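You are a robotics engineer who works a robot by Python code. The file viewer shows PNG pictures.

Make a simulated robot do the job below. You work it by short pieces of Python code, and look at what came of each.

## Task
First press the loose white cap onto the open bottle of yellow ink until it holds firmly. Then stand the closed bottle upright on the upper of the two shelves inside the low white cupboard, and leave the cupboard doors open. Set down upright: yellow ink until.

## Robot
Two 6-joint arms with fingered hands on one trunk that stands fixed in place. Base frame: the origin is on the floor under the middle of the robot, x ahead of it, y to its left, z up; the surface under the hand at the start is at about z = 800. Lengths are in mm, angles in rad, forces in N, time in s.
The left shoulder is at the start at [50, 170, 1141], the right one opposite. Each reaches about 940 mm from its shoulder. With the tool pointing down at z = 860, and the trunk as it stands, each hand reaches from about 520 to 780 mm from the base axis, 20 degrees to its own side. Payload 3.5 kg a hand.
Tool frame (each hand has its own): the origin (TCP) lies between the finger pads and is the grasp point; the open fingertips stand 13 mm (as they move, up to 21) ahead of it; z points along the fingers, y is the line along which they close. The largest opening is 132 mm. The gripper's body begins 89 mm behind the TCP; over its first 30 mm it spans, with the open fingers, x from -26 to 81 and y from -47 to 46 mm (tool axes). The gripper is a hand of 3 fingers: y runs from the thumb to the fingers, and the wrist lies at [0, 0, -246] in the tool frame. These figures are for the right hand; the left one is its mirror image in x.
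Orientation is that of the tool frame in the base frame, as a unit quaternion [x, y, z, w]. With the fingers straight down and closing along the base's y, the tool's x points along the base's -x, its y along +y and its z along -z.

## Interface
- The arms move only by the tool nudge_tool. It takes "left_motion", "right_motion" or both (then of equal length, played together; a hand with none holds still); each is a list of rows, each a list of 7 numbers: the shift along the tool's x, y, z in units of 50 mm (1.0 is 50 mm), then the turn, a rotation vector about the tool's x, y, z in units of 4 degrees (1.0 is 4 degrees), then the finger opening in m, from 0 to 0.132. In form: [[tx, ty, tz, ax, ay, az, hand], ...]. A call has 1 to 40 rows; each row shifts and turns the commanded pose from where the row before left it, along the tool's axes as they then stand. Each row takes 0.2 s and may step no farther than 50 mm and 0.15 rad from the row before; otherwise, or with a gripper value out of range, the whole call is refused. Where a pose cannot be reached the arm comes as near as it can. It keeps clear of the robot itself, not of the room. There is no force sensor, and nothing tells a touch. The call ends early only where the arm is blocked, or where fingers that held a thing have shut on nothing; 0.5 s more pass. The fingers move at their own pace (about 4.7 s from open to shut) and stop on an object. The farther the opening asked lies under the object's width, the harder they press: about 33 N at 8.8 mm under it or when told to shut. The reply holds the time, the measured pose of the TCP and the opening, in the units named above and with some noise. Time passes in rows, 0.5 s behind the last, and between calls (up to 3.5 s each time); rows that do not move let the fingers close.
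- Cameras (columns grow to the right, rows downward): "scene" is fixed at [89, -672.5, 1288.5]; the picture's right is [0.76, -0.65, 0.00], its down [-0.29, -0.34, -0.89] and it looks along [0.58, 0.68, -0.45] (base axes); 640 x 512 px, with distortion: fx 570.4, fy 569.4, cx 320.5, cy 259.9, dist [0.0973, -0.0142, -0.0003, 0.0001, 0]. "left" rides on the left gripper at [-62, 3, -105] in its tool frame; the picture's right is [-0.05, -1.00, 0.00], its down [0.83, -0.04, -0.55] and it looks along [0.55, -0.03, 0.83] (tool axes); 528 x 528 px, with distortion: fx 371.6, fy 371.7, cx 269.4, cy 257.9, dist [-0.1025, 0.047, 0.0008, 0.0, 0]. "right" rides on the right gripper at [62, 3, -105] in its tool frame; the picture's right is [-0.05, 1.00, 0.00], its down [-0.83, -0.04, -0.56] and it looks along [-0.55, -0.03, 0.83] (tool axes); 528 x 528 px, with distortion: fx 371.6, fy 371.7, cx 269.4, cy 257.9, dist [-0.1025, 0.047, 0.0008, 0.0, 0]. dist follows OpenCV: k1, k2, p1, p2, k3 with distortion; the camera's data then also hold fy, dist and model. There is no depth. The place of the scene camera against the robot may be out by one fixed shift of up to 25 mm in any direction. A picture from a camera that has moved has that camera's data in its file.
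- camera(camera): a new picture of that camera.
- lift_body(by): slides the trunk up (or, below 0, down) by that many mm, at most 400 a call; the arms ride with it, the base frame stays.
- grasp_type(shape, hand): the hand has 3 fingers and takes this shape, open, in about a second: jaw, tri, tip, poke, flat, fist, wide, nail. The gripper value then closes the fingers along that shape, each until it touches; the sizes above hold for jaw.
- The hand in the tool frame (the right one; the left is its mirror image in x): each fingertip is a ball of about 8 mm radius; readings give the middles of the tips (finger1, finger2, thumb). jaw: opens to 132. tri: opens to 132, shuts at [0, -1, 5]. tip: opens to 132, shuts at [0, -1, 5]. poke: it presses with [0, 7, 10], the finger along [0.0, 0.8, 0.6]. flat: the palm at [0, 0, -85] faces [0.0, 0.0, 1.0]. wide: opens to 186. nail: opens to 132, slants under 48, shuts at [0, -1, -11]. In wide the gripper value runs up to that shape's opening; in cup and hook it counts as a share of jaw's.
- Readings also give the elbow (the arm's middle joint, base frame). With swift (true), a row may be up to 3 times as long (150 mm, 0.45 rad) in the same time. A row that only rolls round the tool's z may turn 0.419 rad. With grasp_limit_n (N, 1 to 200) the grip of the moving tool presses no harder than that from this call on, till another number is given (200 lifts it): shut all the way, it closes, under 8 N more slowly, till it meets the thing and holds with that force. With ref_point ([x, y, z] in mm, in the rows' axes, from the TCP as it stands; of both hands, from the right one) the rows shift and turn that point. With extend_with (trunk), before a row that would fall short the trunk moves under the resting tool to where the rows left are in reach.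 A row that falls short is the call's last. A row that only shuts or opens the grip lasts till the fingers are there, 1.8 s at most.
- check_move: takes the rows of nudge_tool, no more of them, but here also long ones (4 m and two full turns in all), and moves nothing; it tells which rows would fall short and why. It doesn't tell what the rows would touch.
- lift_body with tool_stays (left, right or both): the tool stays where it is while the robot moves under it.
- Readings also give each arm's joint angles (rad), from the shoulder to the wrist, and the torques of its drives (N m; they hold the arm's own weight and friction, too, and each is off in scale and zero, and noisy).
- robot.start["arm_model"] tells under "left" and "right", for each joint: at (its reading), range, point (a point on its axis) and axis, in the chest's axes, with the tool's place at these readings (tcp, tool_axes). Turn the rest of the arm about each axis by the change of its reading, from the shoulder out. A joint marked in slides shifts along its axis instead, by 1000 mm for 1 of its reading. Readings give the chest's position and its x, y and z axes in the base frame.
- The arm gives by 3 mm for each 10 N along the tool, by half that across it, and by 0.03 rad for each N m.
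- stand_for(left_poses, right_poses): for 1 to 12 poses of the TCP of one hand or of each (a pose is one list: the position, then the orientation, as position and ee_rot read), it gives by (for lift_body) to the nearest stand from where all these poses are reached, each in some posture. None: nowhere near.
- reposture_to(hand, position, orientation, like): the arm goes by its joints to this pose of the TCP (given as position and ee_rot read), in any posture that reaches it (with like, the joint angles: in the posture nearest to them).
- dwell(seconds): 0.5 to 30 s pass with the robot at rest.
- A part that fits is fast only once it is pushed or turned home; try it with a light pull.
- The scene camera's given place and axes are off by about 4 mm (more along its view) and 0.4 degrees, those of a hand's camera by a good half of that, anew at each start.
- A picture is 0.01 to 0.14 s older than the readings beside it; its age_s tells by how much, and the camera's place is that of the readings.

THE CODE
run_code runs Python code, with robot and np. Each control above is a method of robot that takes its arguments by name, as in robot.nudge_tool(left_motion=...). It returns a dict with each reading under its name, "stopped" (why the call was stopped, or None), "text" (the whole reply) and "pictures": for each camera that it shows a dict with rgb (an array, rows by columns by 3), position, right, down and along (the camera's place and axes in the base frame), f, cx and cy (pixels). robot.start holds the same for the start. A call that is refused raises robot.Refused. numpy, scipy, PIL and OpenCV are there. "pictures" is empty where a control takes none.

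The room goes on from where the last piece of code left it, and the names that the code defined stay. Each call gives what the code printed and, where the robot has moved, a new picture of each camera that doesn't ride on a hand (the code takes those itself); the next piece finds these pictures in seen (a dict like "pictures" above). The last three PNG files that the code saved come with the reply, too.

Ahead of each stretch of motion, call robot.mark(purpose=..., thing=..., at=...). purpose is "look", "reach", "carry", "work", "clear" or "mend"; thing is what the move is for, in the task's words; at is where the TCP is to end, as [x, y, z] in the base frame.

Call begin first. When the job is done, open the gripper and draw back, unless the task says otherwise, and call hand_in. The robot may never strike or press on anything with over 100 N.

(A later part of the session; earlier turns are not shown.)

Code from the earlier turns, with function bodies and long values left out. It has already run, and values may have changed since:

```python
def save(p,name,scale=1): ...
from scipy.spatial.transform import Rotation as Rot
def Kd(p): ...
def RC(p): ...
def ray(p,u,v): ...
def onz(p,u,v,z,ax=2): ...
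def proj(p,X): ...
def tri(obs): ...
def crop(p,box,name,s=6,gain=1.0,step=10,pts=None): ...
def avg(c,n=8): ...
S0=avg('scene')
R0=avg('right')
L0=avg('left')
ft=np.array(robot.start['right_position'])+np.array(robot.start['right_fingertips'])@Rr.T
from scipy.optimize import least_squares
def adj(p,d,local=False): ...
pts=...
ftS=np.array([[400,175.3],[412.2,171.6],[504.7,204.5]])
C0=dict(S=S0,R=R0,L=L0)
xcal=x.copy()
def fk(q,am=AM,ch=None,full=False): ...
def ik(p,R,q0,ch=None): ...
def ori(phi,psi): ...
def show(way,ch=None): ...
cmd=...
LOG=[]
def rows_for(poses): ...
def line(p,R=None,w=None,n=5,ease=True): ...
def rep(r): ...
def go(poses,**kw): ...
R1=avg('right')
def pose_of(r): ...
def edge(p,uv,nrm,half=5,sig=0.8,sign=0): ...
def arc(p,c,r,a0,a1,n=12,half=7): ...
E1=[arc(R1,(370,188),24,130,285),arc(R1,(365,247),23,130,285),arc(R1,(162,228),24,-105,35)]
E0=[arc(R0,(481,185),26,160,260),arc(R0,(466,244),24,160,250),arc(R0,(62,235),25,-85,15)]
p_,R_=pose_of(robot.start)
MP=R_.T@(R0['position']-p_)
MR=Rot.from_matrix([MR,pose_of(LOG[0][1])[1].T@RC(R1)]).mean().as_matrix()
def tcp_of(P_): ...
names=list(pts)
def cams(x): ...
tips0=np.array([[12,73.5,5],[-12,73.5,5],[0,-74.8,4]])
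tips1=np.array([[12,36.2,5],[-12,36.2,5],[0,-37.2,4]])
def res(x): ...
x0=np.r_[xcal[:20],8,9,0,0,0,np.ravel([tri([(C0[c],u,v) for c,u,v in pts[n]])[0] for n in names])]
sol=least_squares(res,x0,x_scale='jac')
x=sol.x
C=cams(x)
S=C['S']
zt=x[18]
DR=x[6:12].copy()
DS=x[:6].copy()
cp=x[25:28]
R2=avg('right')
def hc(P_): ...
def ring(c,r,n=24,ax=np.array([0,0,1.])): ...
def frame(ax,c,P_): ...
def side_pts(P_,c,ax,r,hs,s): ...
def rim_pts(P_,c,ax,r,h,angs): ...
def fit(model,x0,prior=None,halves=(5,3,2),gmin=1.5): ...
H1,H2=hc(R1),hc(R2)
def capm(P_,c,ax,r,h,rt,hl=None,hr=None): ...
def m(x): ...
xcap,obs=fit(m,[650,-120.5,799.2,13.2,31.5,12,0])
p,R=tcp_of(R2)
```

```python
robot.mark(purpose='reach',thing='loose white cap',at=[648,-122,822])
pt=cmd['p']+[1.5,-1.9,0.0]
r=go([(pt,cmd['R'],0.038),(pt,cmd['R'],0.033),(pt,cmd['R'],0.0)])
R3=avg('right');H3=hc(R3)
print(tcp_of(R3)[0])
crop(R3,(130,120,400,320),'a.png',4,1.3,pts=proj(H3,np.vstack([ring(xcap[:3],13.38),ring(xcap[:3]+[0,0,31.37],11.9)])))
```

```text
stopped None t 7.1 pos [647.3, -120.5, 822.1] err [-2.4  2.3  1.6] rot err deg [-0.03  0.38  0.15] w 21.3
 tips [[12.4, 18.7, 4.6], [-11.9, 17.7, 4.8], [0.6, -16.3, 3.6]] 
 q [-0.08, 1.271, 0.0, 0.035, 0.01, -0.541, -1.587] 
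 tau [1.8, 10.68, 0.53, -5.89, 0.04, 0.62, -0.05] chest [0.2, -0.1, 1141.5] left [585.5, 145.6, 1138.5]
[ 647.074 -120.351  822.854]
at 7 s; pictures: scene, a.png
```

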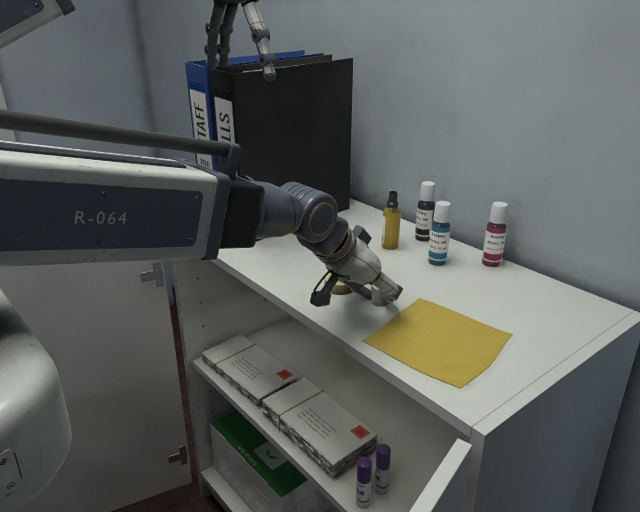

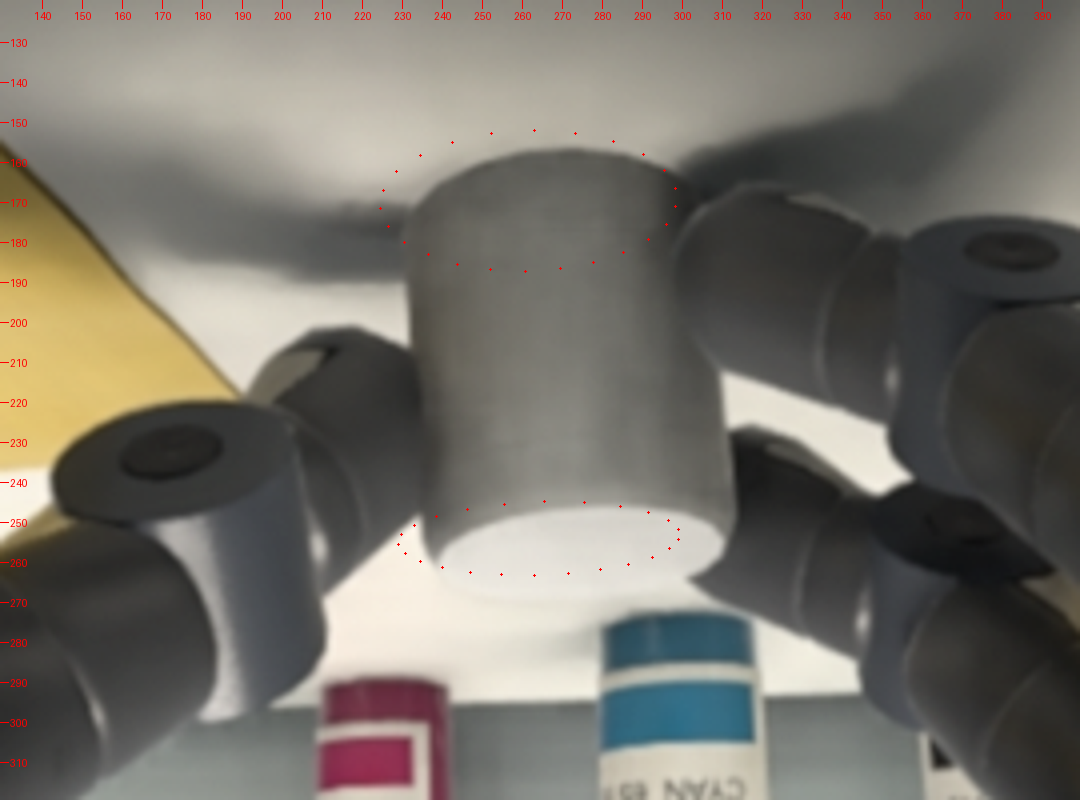

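```python
rc,hcap,rt=xcap[3:6]
def caph(P_,x,top=np.arange(0,360,15),bot=np.linspace(-55,65,13)):
    c=x[:3];ax=[x[3],x[4],1]
    return [(P_,)+side_pts(P_,c,ax,rc,np.linspace(3,28,12),1),(P_,)+side_pts(P_,c,ax,rc,np.linspace(16,28,8),-1),(P_,)+rim_pts(P_,c,ax,rc,0,bot),(P_,)+rim_pts(P_,c,ax,rt,hcap,top)]
def intool(P_,x):
    p,R=tcp_of(P_);ax=np.array([x[3],x[4],1]);ax/=np.linalg.norm(ax)
    ct,at=R.T@(x[:3]-p),R.T@ax;print('in tool: mouth',ct,'axis',at,'tilt deg',np.degrees(x[3:5]));return ct,at
x3,obs=fit(lambda x:caph(H3,x),np.r_[xcap[:3]+[0,2.5,1.8],-0.03,0.04])
ct,at=intool(R3,x3)
crop(R3,(200,140,330,290),'a.png',6,1.2,pts=np.vstack([o[k] for o,k in obs]))
```

```text
fit [ 651.581 -118.121  801.108   -0.084    0.036] sd [0.157 0.084 0.084 0.003 0.003] rms px 0.49 50
in tool: mouth [11.015  1.873 19.322] axis [-0.605  0.041 -0.795] tilt deg [-4.796  2.073]
at 7 s; pictures: a.png
```

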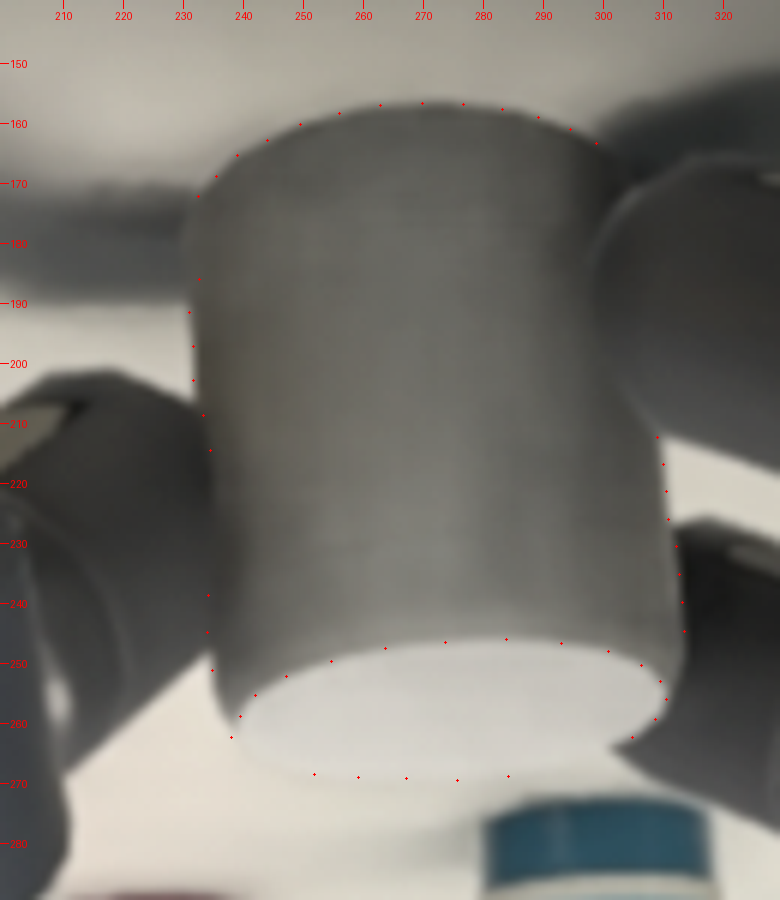

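```python
def level(R,at):
    a=R@at;v=np.cross(a,[0,0,1]);s=np.linalg.norm(v)
    return Rot.from_rotvec(v/s*np.arcsin(s)).as_matrix()@R
def bez(ctrl,R=None,w=None,n=10,r0=0.0):
    from math import comb
    P=[cmd['p']]+[np.array(c,float) for c in ctrl];k=len(P)-1
    R=cmd['R'] if R is None else R;w=cmd['w'] if w is None else w
    rv=Rot.from_matrix(cmd['R'].T@R).as_rotvec();out=[]
    for i in range(1,n+1):
        s=(1-np.cos(np.pi*i/n))/2
        out.append((sum(comb(k,j)*s**j*(1-s)**(k-j)*P[j] for j in range(k+1)),cmd['R']@Rot.from_rotvec(max(0,(s-r0)/(1-r0))*rv).as_matrix(),w))
    return out
Rb=level(ori(48,13.5),at)
tgt=np.array([813,17.2,935])-Rb@ct+[2,0,-1.5]
print(tgt)
poses=bez([cmd['p']+[0,0,100],tgt+[-70,-35,12],tgt],Rb,n=13,r0=0.05)
print(robot.check_move(right_motion=rows_for(poses))['text'])
robot.mark(purpose='carry',thing='loose white cap',at=[float(v) for v in tgt.round()])
r=go(poses)
R4=avg('right');H4=hc(R4);S4=adj(avg('scene'),DS)
print(tcp_of(R4)[0])
save(R4,'a.png',2)
crop(S4,(340,130,460,260),'b.png',8,1.3)
```

```text
[812.793  13.819 955.452]
every row is in reach
right fingertips at the last pose, as now bent (base frame): [[801.0, 32.0, 947.0], [819.0, 35.0, 962.0], [817.0, -1.0, 955.0]]
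stopped None t 10.3 pos [810.4, 13.1, 957.2] err [-2.4 -0.7  1.7] rot err deg [ 0.11 -0.24 -0.1 ] w 21.3
 tips [[12.4, 18.7, 4.6], [-11.9, 17.7, 4.8], [0.6, -16.3, 3.6]] 
 q [-0.223, 1.588, 0.0, 0.211, 0.049, -0.934, -1.581] 
 tau [2.51, 15.17, 0.32, 1.36, 0.07, 0.73, -0.08] chest [0.6, 0.1, 1141.5] left [585.8, 145.8, 1138.3]
[810.82   11.645 957.043]
at 10 s; pictures: scene, a.png, b.png
```

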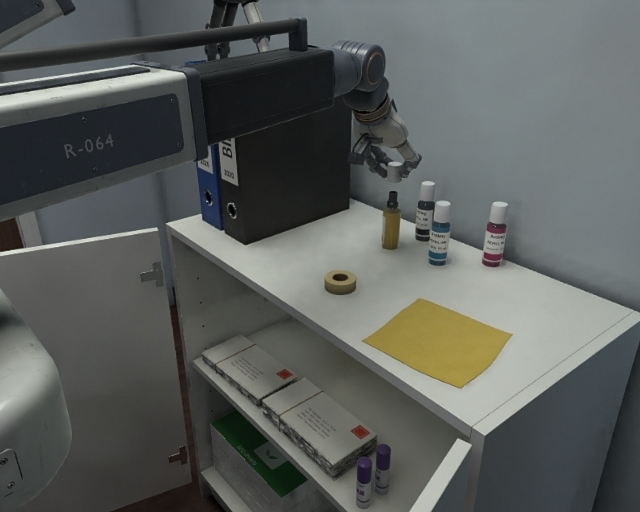

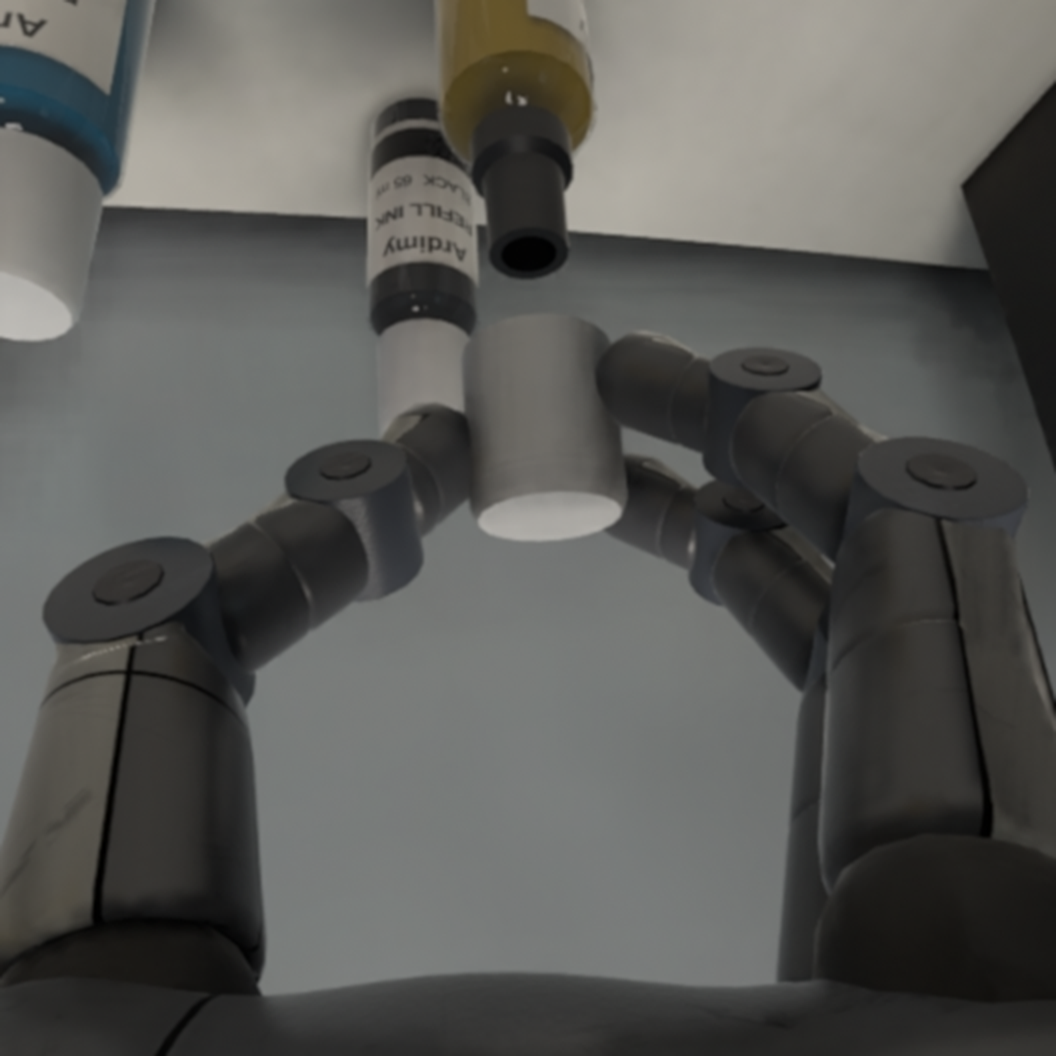

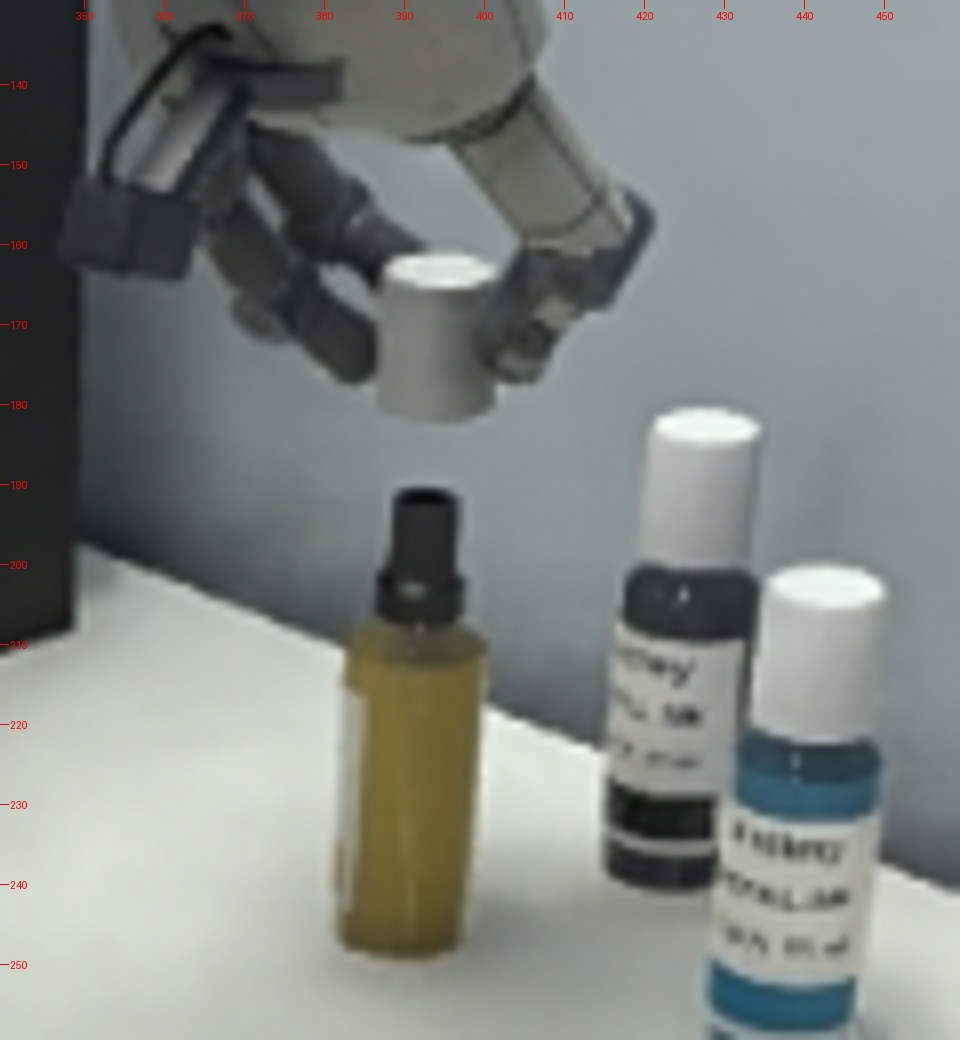

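```python
def guess(P_):
    p,R=tcp_of(P_);a=R@at;return np.r_[p+R@ct,a[0]/a[2],a[1]/a[2]]
def caph(P_,x,top=np.arange(0,360,15),bot=np.linspace(-55,65,13)):
    c=x[:3];ax=[x[3],x[4],1]
    return [(P_,)+side_pts(P_,c,ax,rc,np.linspace(16,28,8),1),(P_,)+side_pts(P_,c,ax,rc,np.linspace(2,11,6),-1),(P_,)+rim_pts(P_,c,ax,rc,0,bot),(P_,)+rim_pts(P_,c,ax,rt,hcap,top)]
x3,_=fit(lambda x:caph(H3,x),x3);intool(R3,x3)
x4,obs=fit(lambda x:caph(H4,x),guess(R4),halves=(3,2));ct4,at4=intool(R4,x4)
print('nozzle top z from R1', onz(H1,424,342.3,808,0), onz(H1,421.7,336,815,0))
def noz(P_,c,rn,ri):
    return [(P_,)+rim_pts(P_,c,[0,0,1],ri,0,np.arange(0,360,20)),(P_,)+rim_pts(P_,c,[0,0,1],rn,0,np.arange(100,261,16))]
for z in (910,911,912,913):
    xn,obs2=fit(lambda x:noz(H4,np.r_[x[:2],z],x[2],x[3]),np.r_[onz(H4,264.5,126,z)[:2],7.5,5.3],halves=(3,2))
# scene
xs,o3=fit(lambda x:[(S4,)+side_pts(S4,np.r_[x[0],17,799.2],[0,0,1],x[1],np.linspace(97,108,8),s) for s in(1,-1)]+[(S4,)+side_pts(S4,np.r_[x[0],17,799.2],[0,0,1],x[2],np.linspace(85,90,4),s) for s in(1,-1)],[813,7.5,10],halves=(2,2))
xs2,o4=fit(lambda x:[(S4,)+side_pts(S4,np.r_[x[0],x4[1],x4[2]],[0,0,1],x[1],np.linspace(1,5,4),s) for s in(1,-1)]+[(S4,)+rim_pts(S4,np.r_[x[0],x4[1],x[2]],[0,0,1],x[3],hcap,np.arange(0,360,20))],[x4[0],13.3,x4[2],12],halves=(2,2))
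crop(R4,(200,0,330,290),'a.png',4,1.5,pts=np.vstack([o[k] for o,k in obs+obs2]))
crop(S4,(370,150,420,220),'b.png',12,1.3,pts=np.vstack([o[k] for o,k in o3+o4]))
```

```text
fit [ 651.629 -117.893  801.067   -0.083    0.031] sd [0.165 0.11  0.082 0.003 0.004] rms px 0.57 39
in tool: mouth [10.991  2.096 19.398] axis [-0.605  0.036 -0.795] tilt deg [-4.77   1.762]
fit [812.95   14.841 935.25   -0.019  -0.003] sd [0.147 0.091 0.072 0.003 0.003] rms px 0.42 41
in tool: mouth [11.13   1.707 19.049] axis [-0.595  0.043 -0.803] tilt deg [-1.071 -0.164]
nozzle top z from R1 [808.      7.489 911.375] [815.      9.518 906.288]
fit [815.838  15.762   7.824   5.417] sd [0.061 0.039 0.06  0.039] rms px 0.06 26
fit [814.612  15.467   7.739   5.362] sd [0.061 0.038 0.059 0.038] rms px 0.06 26
fit [813.396  15.186   7.644   5.302] sd [0.06  0.038 0.059 0.038] rms px 0.06 26
fit [812.16   14.892   7.577   5.245] sd [0.059 0.038 0.058 0.038] rms px 0.05 26
fit [813.155   7.501  10.032] sd [0.175 0.143 0.212] rms px 0.09 24
fit [810.569  14.08  933.559  12.428] sd [0.353 0.288 0.18  0.308] rms px 0.33 25
at 10 s; pictures: a.png, b.png
```

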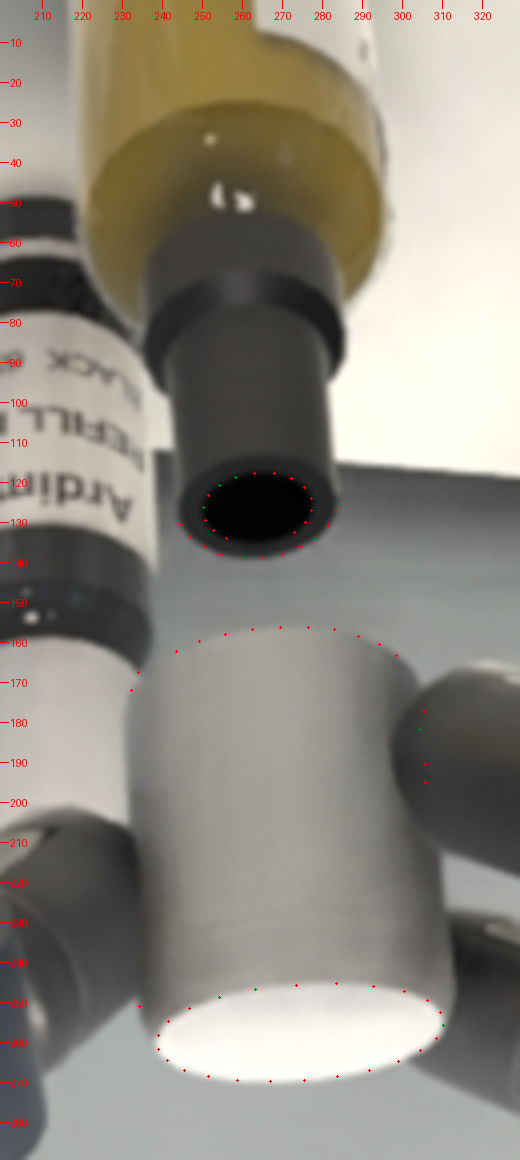

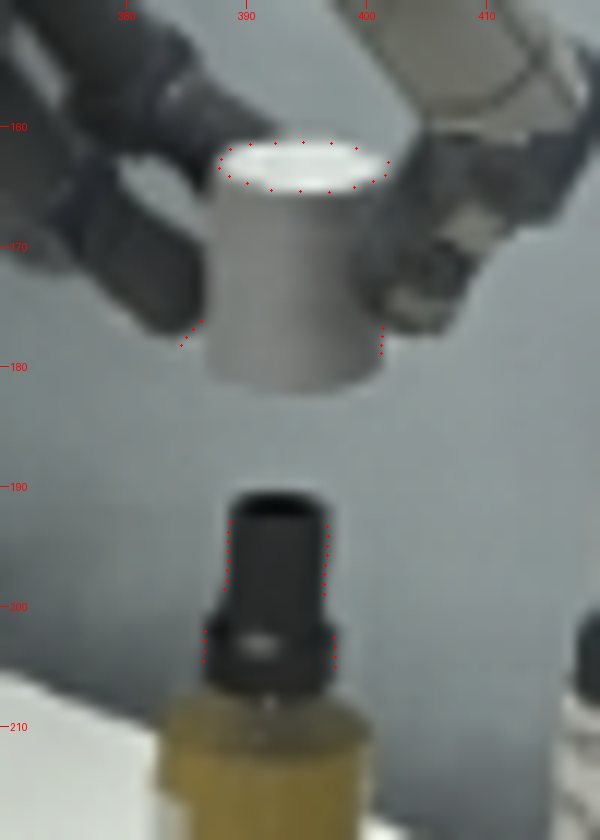

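```python
def caph(P_,x,top=np.arange(0,360,15),bot=np.linspace(-55,65,13)):
    c=x[:3];ax=[x[3],x[4],1]
    return [(P_,)+side_pts(P_,c,ax,rc,[2,4,6,8,10,27,28],1),(P_,)+side_pts(P_,c,ax,rc,np.linspace(16,28,8),-1),(P_,)+rim_pts(P_,c,ax,rc,0,bot),(P_,)+rim_pts(P_,c,ax,rt,hcap,top)]
x4,obs=fit(lambda x:caph(H4,x),guess(R4),halves=(3,2));ct4,at4=intool(R4,x4)
Z=[0,0,1]
# blue: x,y,ztop,rcap,rbody
def mb(x):
    c=np.r_[x[:2],0];o=[]
    for H in(H1,H2):
        for s in(1,-1):
            o+=[(H,)+side_pts(H,c,Z,x[3],np.linspace(888,910,8),s),(H,)+side_pts(H,c,Z,x[4],np.linspace(867,873,4),s)]
    o+=[(H1,)+rim_pts(H1,c,Z,rt,x[2],np.linspace(-50,50,5)),(H2,)+rim_pts(H2,c,Z,rt,x[2],np.linspace(-50,50,5))]
    return o
xb,_=fit(mb,[828.6,-85.4,914.6,13.4,16],prior=lambda x:[(x[0]-829)/1.],halves=(3,2))
xb4,ob=fit(lambda x:[(H4,)+rim_pts(H4,np.r_[x[:3]],Z,rt,0,np.arange(-170,11,10))]+[(H4,)+side_pts(H4,np.r_[x[:3]],Z,rc,np.linspace(-28,-4,8),-1),(H4,)+rim_pts(H4,np.r_[x[:3]],Z,rc,-hcap,np.arange(-70,11,10))],[829,-85.4,914.6])
print('blue top at 914.6',H4['position']+(xb4-H4['position'])*(914.6-H4['position'][2])/(xb4[2]-H4['position'][2]))
print('back edge',onz(H4,100,105.3,799.2),onz(H4,400,126,799.2), 'black front',onz(H4,213,48.7,799.2))
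for X in(812,814,816):
    xy,oy=fit(lambda x:[(H4,)+side_pts(H4,np.r_[X,x[0],0],Z,x[1],np.linspace(850,872,10),s) for s in(1,-1)],[15.4,16],halves=(3,2))
print(tri([(H4,264.5,126.2),(S,392.6,191.7)]))
crop(R4,(0,0,330,290),'a.png',3,1.5,pts=np.vstack([o[k] for o,k in obs+ob+oy]+[proj(H4,[[933.5,y,799.2] for y in range(-60,200,20)])]))
```

```text
fit [812.955  14.809 935.251  -0.019  -0.002] sd [0.136 0.058 0.066 0.003 0.002] rms px 0.31 51
in tool: mouth [11.131  1.674 19.046] axis [-0.595  0.044 -0.803] tilt deg [-1.081 -0.112]
fit [830.134 -84.799 915.029  13.297  16.064] sd [0.761 0.116 0.105 0.079 0.088] rms px 0.29 50
fit [830.662 -85.55  916.157] sd [0.271 0.118 0.2  ] rms px 0.3 36
blue top at 914.6 [832.958 -86.821 914.6  ]
back edge [936.424 -81.812 799.2  ] [936.543 168.953 799.2  ] black front [876.782   0.623 799.2  ]
fit [15.699 16.188] sd [0.061 0.059] rms px 0.67 19
fit [15.995 16.314] sd [0.065 0.063] rms px 0.83 18
fit [15.737 15.885] sd [0.073 0.071] rms px 0.97 15
(array([812.01 ,  15.564, 911.578]), [1.0, 1.0])
at 10 s; pictures: a.png
```

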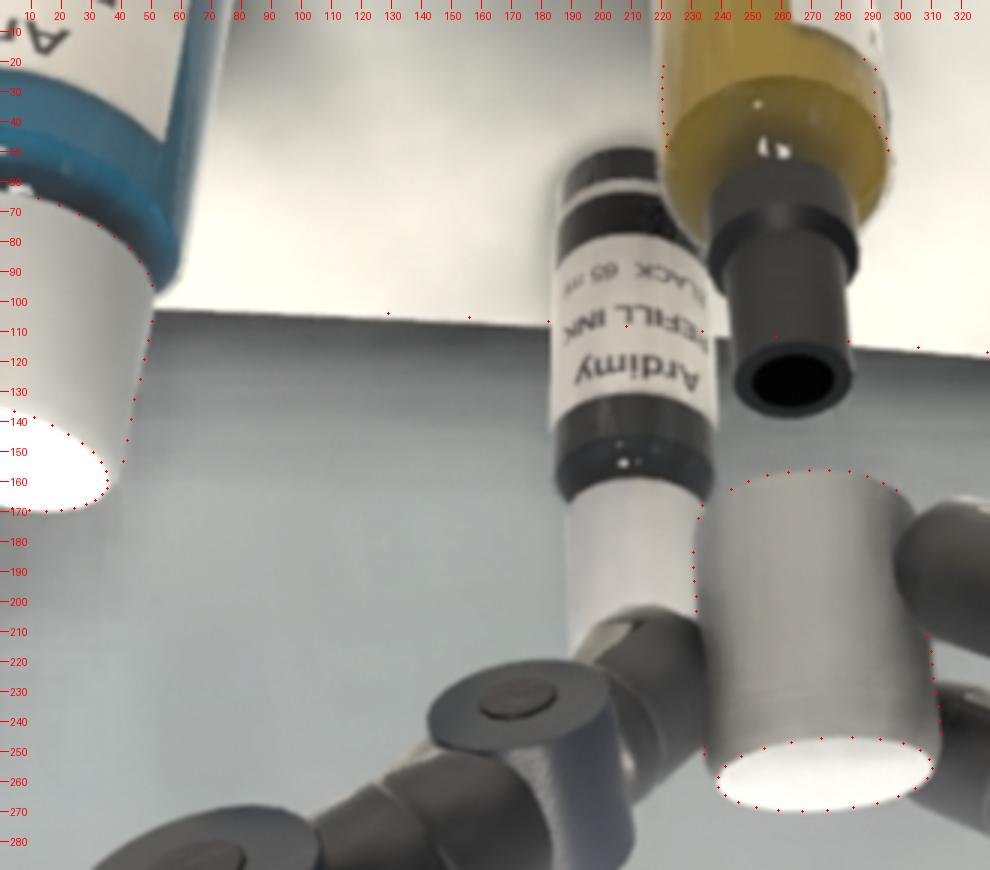

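```python
ct,at=ct4,at4
NZ=np.array([812.6,15.0])
def aim(P_,mouth):
    p,R=tcp_of(P_);Rn=level(R,at);pn=np.array(mouth)-Rn@ct
    return cmd['p']+(pn-p),Rn@R.T@cmd['R']
pn,Rn=aim(R4,np.r_[NZ,898])
robot.mark(purpose='carry',thing='loose white cap',at=[float(v) for v in pn.round()])
r=go(line(pn,Rn,n=7))
R5=avg('right');H5=hc(R5);S5=adj(avg('scene'),DS)
x5,obs=fit(lambda x:caph(H5,x),guess(R5),halves=(3,2));intool(R5,x5)
crop(R5,(180,20,360,290),'a.png',4,1.5,pts=np.vstack([o[k] for o,k in obs]+[proj(H5,ring(np.r_[NZ,882],10)),proj(H5,ring(np.r_[NZ,873],16.1))]))
crop(S5,(360,160,440,260),'b.png',10,1.3)
```

```text
stopped None t 11.9 pos [812.5, 14.1, 919.2] err [-0.4  0.   1. ] rot err deg [ 0.02  0.37 -0.07] w 21.3
 tips [[12.4, 18.7, 4.6], [-11.9, 17.7, 4.8], [0.6, -16.3, 3.6]] 
 q [-0.225, 1.539, 0.0, 0.218, 0.052, -0.911, -1.581] 
 tau [2.32, 15.23, 0.46, -0.23, 0.04, 0.73, -0.07] chest [0.6, 0.1, 1141.5] left [585.8, 145.8, 1138.3]
fit [812.723  17.14  898.817   0.009   0.002] sd [0.137 0.07  0.073 0.003 0.003] rms px 0.32 51
in tool: mouth [11.214  1.614 18.917] axis [-0.595  0.045 -0.803] tilt deg [0.516 0.123]
at 12 s; pictures: scene, a.png, b.png
```

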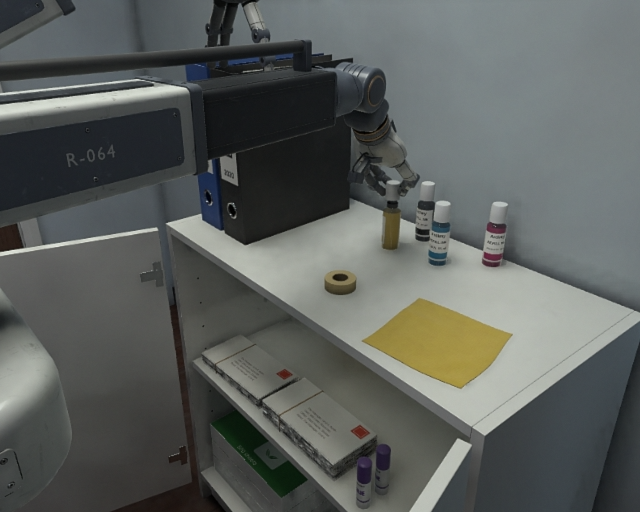

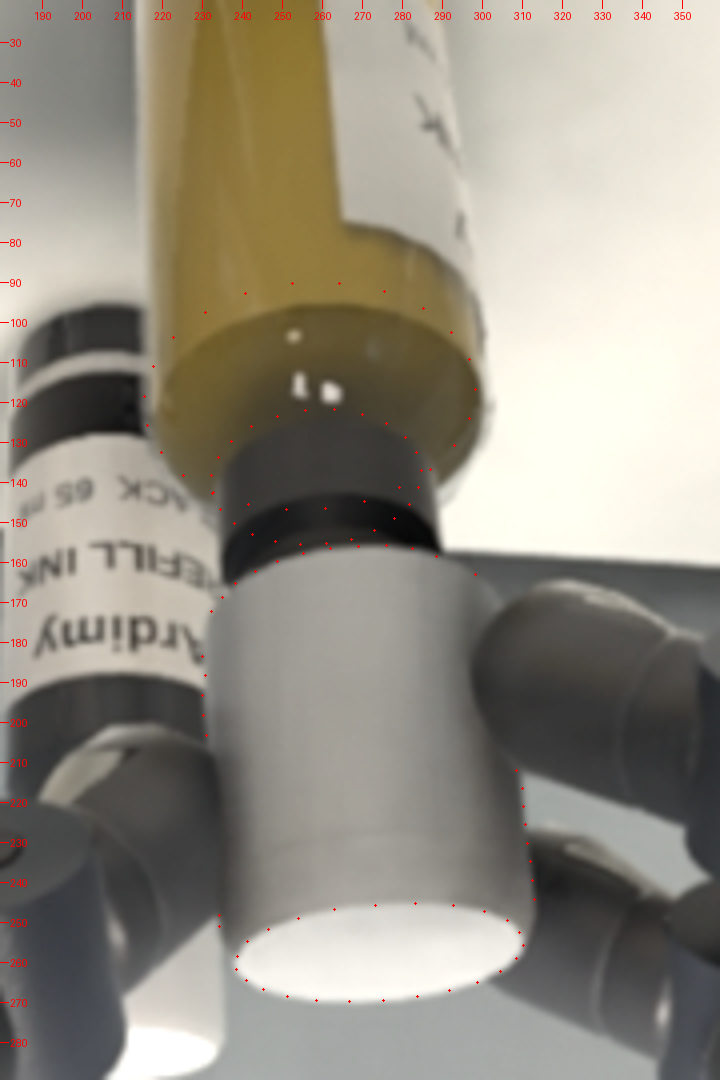

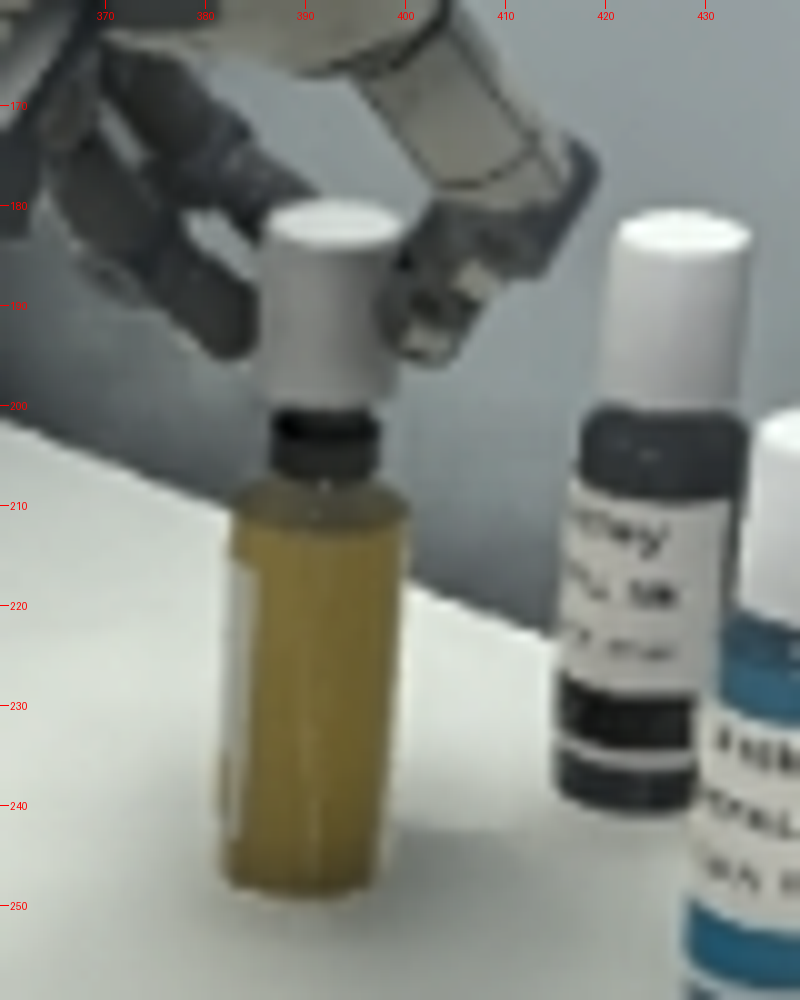

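```python
def collar(H,c,rcol,z1,z0,zl,rl,ax=Z):
    c=np.array(c,float)
    return [(H,)+side_pts(H,c,ax,rcol,np.linspace(886,892,6),s) for s in(1,-1)]+[(H,)+rim_pts(H,c,ax,rcol,z1,np.linspace(-60,60,10)),(H,)+rim_pts(H,c,ax,rcol,z0,np.linspace(-70,70,10)),(H,)+rim_pts(H,c,ax,rl,zl,np.linspace(-70,60,14))]
xk,ok_=fit(lambda x:collar(H4,[x[0],x[1],0],*x[3:])+collar(H5,[x[0],x[2],0],*x[3:]),[812.6,15,15.3,10,893,883,875,15.5],halves=(3,2,2))
def rowc(P_,v,u0,u1):
    a=edge(P_,(u0,v),(1,0),2,sig=.5)[0][0];b=edge(P_,(u1,v),(1,0),2)[0][0];return a,b,(a+b)/2
for v in(203,204,205): 
    a=rowc(S5,v,386.5,397.3);print('collar',a,onz(S5,a[2],v,xk[2],1))
for v in(196,197,198):
    a=rowc(S5,v,385,399.5);print('cap',a,onz(S5,a[2],v,x5[1],1))
fit(lambda x:[(S5,)+rim_pts(S5,np.r_[x[0],x5[1],x[1]],[0,0,1],x[2],hcap,np.arange(0,360,20))],[x5[0]-1.4,x5[2]-1.5,12.4],halves=(2,2))
crop(R5,(200,60,330,190),'a.png',6,1.5,pts=np.vstack([o[k] for o,k in ok_[5:]]))
```

```text
fit [816.872  16.059  16.726  10.528 888.122 879.678 871.92   16.871] sd [0.23  0.062 0.068 0.048 0.195 0.217 0.23  0.099] rms px 0.48 86
collar (np.float64(386.7), np.float64(397.5), np.float64(392.1)) [812.795  16.726 888.098]
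collar (np.float64(386.6), np.float64(397.5), np.float64(392.05)) [812.826  16.726 886.103]
collar (np.float64(386.5), np.float64(397.40000000000003), np.float64(391.95000000000005)) [812.72   16.726 884.14 ]
cap (np.float64(383.4), np.float64(399.3), np.float64(391.35)) [810.069  17.14  902.46 ]
cap (np.float64(386.7), np.float64(399.3), np.float64(393.0)) [814.683  17.14  899.357]
cap (np.float64(386.5), np.float64(399.3), np.float64(392.9)) [814.58   17.14  897.414]
fit [812.318 897.81   12.167] sd [0.444 0.203 0.256] rms px 0.11 18
at 12 s; pictures: a.png
```

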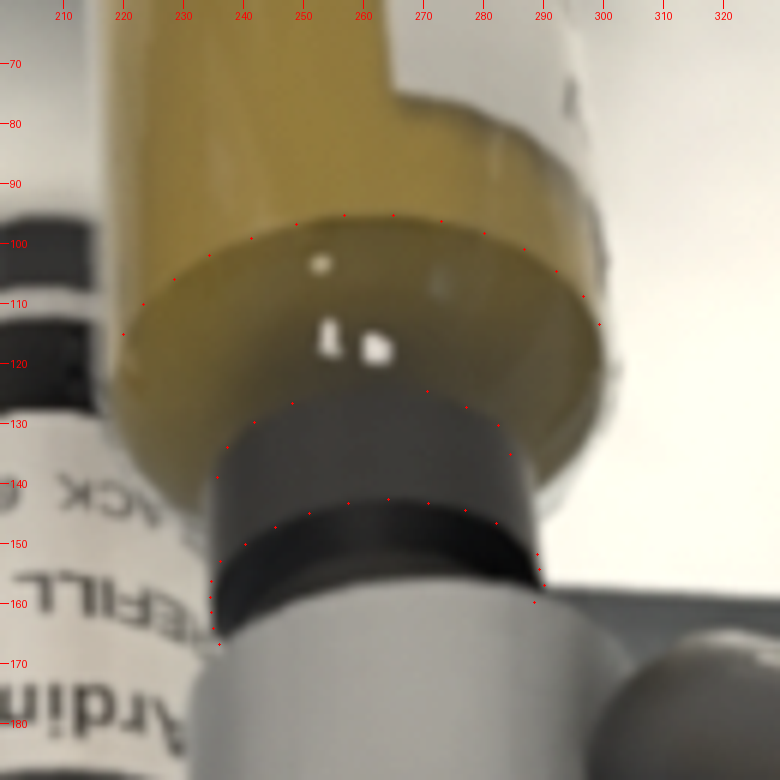

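```python
tau0=np.array(LOG[-1][1]['right_joint torques'])
p0=cmd['p'].copy();Rp=cmd['R'].copy()
robot.mark(purpose='work',thing='white cap onto the bottle of yellow ink',at=[812,12,904])
poses=[(p0+[0,dy,dz],Rp,0.0) for dy,dz in[(-1.2,-1),(-1.7,-3),(-1.7,-5.5),(-1.7,-8),(-1.7,-10.5),(-1.7,-13),(-1.7,-15)]]
r=go(poses)
def look(r):
    P_=avg('right');H=hc(P_);Sx=adj(avg('scene'),DS)
    x,obs=fit(lambda x:caph(H,x),guess(P_),halves=(5,3,2));intool(P_,x)
    d=np.array(r['right_joint torques'])-tau0;print('F from shoulder',-d[1]/0.787,'from wrist',-d[5]/0.185,'tcp',tcp_of(P_)[0])
    crop(P_,(180,20,360,310),'a.png',4,1.5,pts=np.vstack([o[k] for o,k in obs]+[proj(H,ring([812.7,15.7,875],16.3))]))
    crop(Sx,(360,160,460,270),'b.png',10,1.3)
    return P_,Sx,x
R6,S6,x6=look(r)
```

```text
stopped None t 13.5 pos [812.1, 12.4, 912.5] err [-0.8  0.   9.3] rot err deg [ 0.24 -0.22 -0.15] w 21.3
 tips [[12.3, 19.2, 4.0], [-11.8, 17.2, 4.4], [0.1, -16.1, 3.0]] 
 q [-0.22, 1.524, 0.0, 0.218, 0.058, -0.888, -1.587] 
 tau [1.11, 3.5, 0.46, -0.41, -0.04, -1.55, -0.12] chest [0.4, 0.0, 1140.8] left [584.7, 144.7, 1139.1]
fit [813.778  15.119 891.698   0.024  -0.034] sd [0.132 0.056 0.064 0.003 0.002] rms px 0.26 49
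in tool: mouth [10.904  1.845 18.307] axis [-0.607  0.01  -0.795] tilt deg [ 1.372 -1.923]
F from shoulder 14.904701397712833 from wrist 12.324324324324326 tcp [812.38   11.853 912.789]
at 14 s; pictures: scene, a.png, b.png
```

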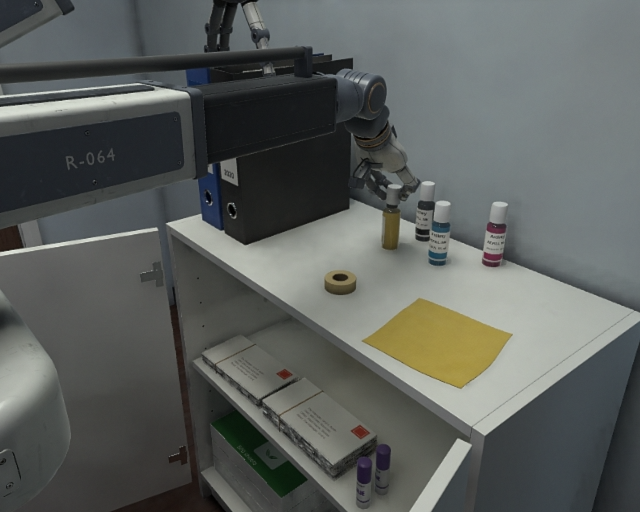

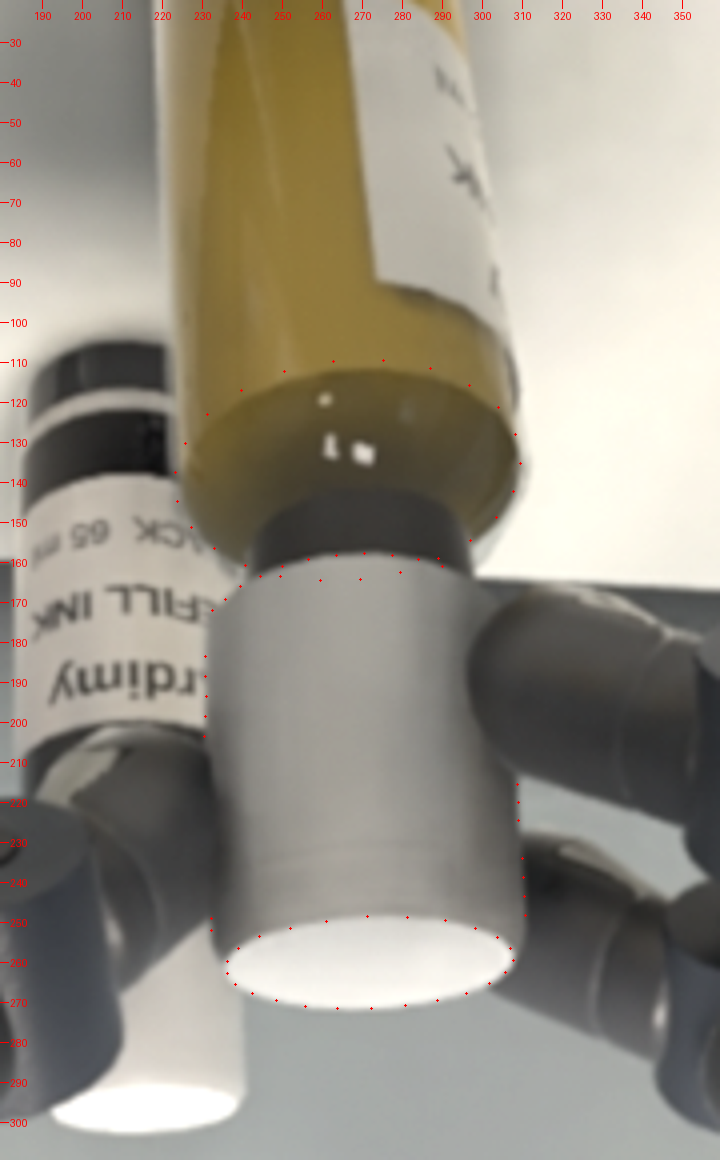

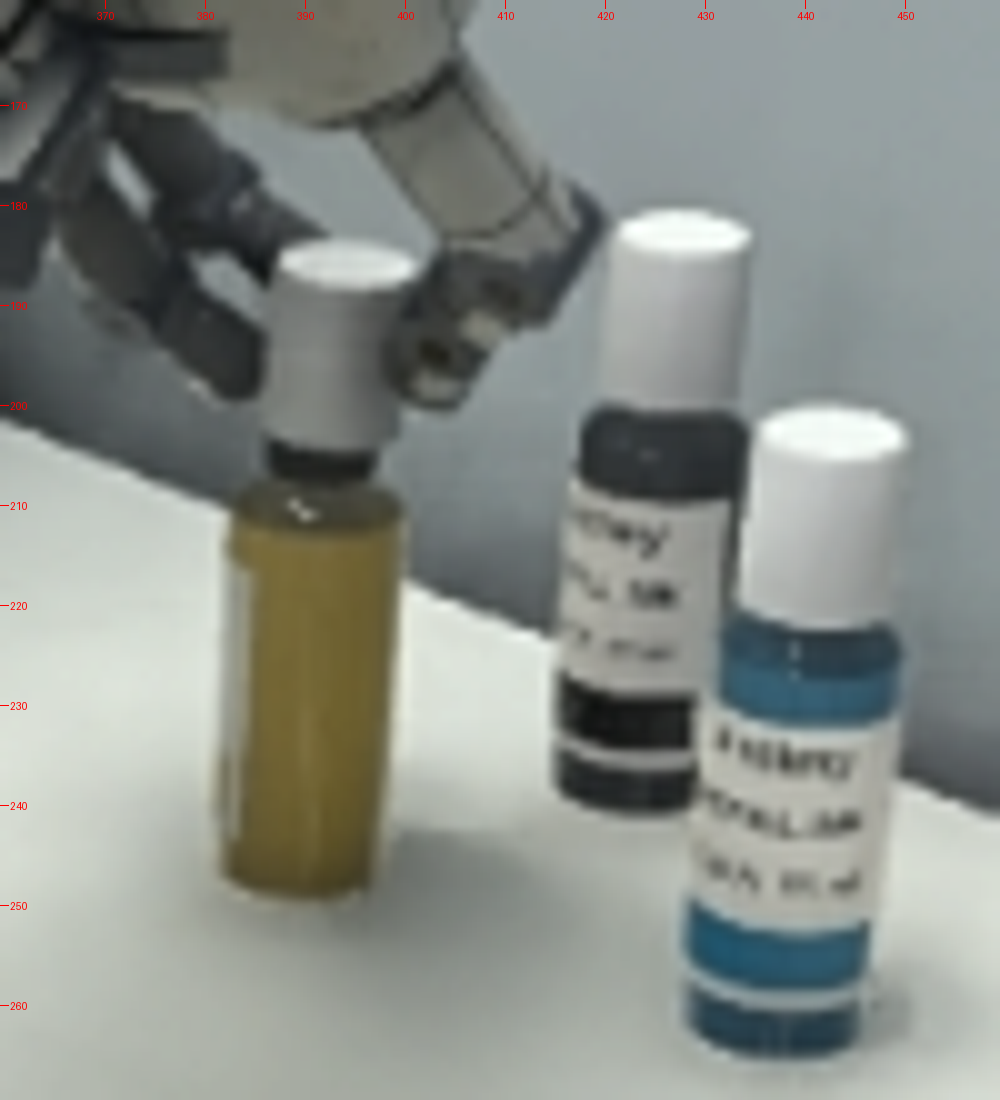

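```python
H6=hc(R6)
def collar2(H,c,rcol,z0,zl,rl,ax=Z,hs=(883,884.5,886,887.5)):
    c=np.array(c,float)
    return [(H,)+side_pts(H,c,ax,rcol,hs,s) for s in(1,-1)]+[(H,)+rim_pts(H,c,ax,rcol,z0,np.linspace(-70,70,10)),(H,)+rim_pts(H,c,ax,rl,zl,np.linspace(-70,60,14))]
for H in(H4,H5):
    k5,_=fit(lambda x:collar2(H,[812.7,x[0],0],*x[1:5])+[(H,)+rim_pts(H,np.array([812.7,x[0],0]),Z,x[1],x[5],np.linspace(-60,60,10))],[15.7,10.2,882.8,875.3,16.3,891],halves=(3,2,2),gmin=.7)
k6,o6=fit(lambda x:collar2(H6,[812.7,x[0],0],*x[1:5]),k5[:5],halves=(3,2,2),gmin=.7)
for Sx in(S5,S6):
    print([np.round(rowc(Sx,v,386.5,397.3)[2],2) for v in(205,206)],[np.round(rowc(Sx,v,382.8,400.2)[2],2) for v in(212,213)],[np.round(edge(Sx,(398,v),(1,0),2)[0][0],2) for v in(235,240,244)])
for H,uv in[(H4,(213,48.7)),(H5,(207,95.5)),(H6,(210,104.8))]:
    print(onz(H,*edge(H,uv,(0,1),3)[0],799.2))
for H,uv in[(H4,(183,135)),(H5,(181.5,180)),(H6,(185.5,190))]:
    print(onz(H,*edge(H,uv,(1,0),3)[0],890,0))
crop(R6,(215,100,325,200),'a.png',9,1.6,pts=np.vstack([o[k] for o,k in o6]))
crop(R4,(215,40,325,145),'b.png',9,2.5)
```

```text
fit [ 15.083   9.667 883.326 876.619  16.233 891.618] sd [0.038 0.05  0.145 0.207 0.125 0.102] rms px 0.38 42
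fit [ 15.814  10.066 882.903 875.564  16.334 891.1  ] sd [0.043 0.073 0.107 0.159 0.12  0.086] rms px 0.48 40
fit [ 15.962  10.207 883.553 875.905  16.232] sd [0.048 0.074 0.093 0.166 0.146] rms px 0.68 31
[np.float64(391.95), np.float64(391.9)] [np.float64(391.05), np.float64(390.9)] [np.float64(398.5), np.float64(397.9), np.float64(397.3)]
[np.float64(391.8), np.float64(391.75)] [np.float64(390.85), np.float64(390.75)] [np.float64(398.4), np.float64(397.7), np.float64(397.1)]
[876.782   0.623 799.2  ]
[875.68   -1.346 799.2  ]
[877.321  -1.423 799.2  ]
[890.    -17.984 859.242]
[890.    -17.224 851.686]
[890.    -17.105 851.839]
at 14 s; pictures: a.png, b.png
```

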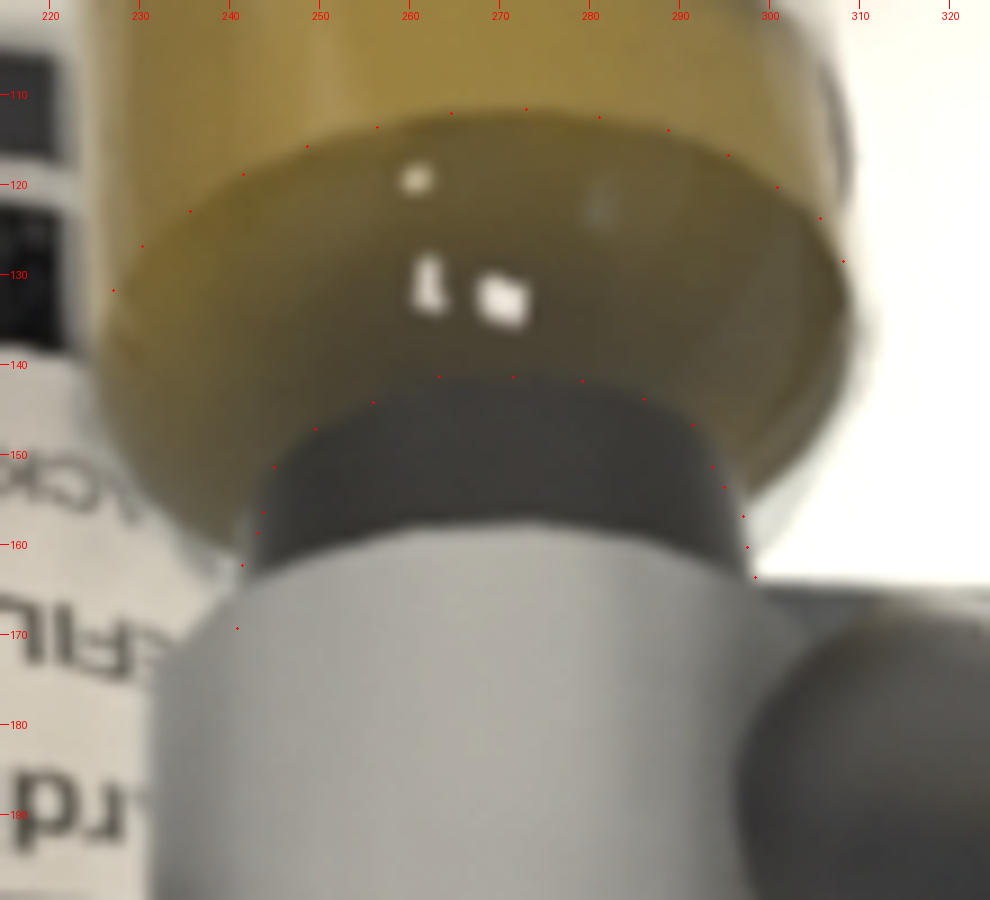

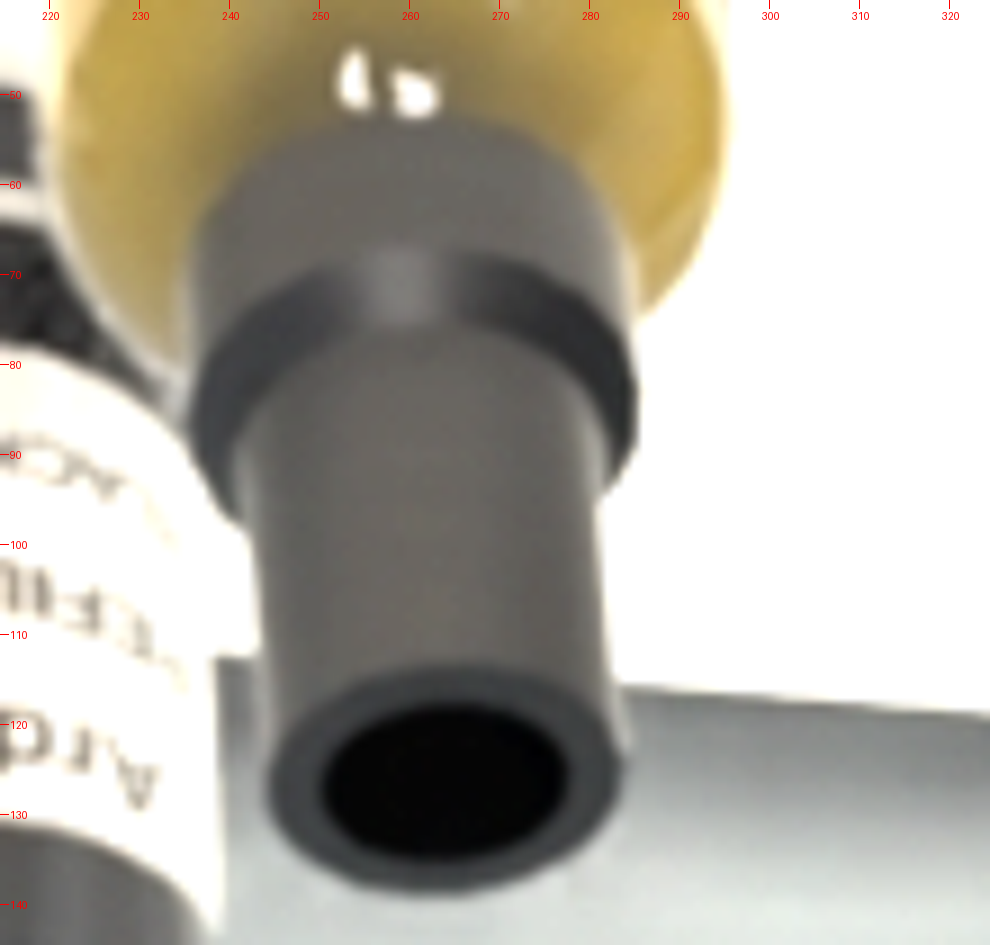

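```python
p1=cmd['p'].copy()
robot.mark(purpose='mend',thing='white cap centred on the bottle of yellow ink',at=[812,13,914])
Rq=Rot.from_rotvec(np.radians([-0.4,-0.5,0])).as_matrix()@Rp
r=go([(p1+[0,0,3.5],Rp,0.),(p1+[0,0,7],Rp,0.),(p1+[-0.3,0.5,9],Rq,0.),(p1+[-0.5,0.9,9.3],Rq,0.)])
R7,S7,x7=look(r);H7=hc(R7)
k7,o7=fit(lambda x:collar2(H7,[812.7,x[0],0],*x[1:5]),k5[:5],halves=(3,2,2),gmin=.7)
```

```text
stopped None t 14.5 pos [812.2, 12.5, 912.6] err [-0.2 -0.8  0.1] rot err deg [ 0.15  0.11 -0.08] w 21.2
 tips [[11.8, 18.4, 5.3], [-11.8, 17.2, 4.4], [0.1, -16.1, 3.0]] 
 q [-0.225, 1.527, 0.0, 0.216, 0.045, -0.892, -1.58] 
 tau [1.53, 15.15, 0.47, -0.59, -0.09, 0.75, 0.01] chest [1.0, 0.1, 1140.2] left [585.7, 145.3, 1138.3]
fit [812.313  15.368 891.682   0.004  -0.02 ] sd [0.137 0.069 0.066 0.003 0.003] rms px 0.5 50
in tool: mouth [11.094  1.557 18.996] axis [-0.592  0.019 -0.805] tilt deg [ 0.224 -1.158]
F from shoulder 0.1016518424396443 from wrist -0.10810810810810821 tcp [810.594  12.468 913.477]
fit [ 15.449  10.099 882.382 874.923  16.437] sd [0.058 0.105 0.123 0.198 0.173] rms px 0.58 31
at 15 s; pictures: scene, a.png, b.png
```

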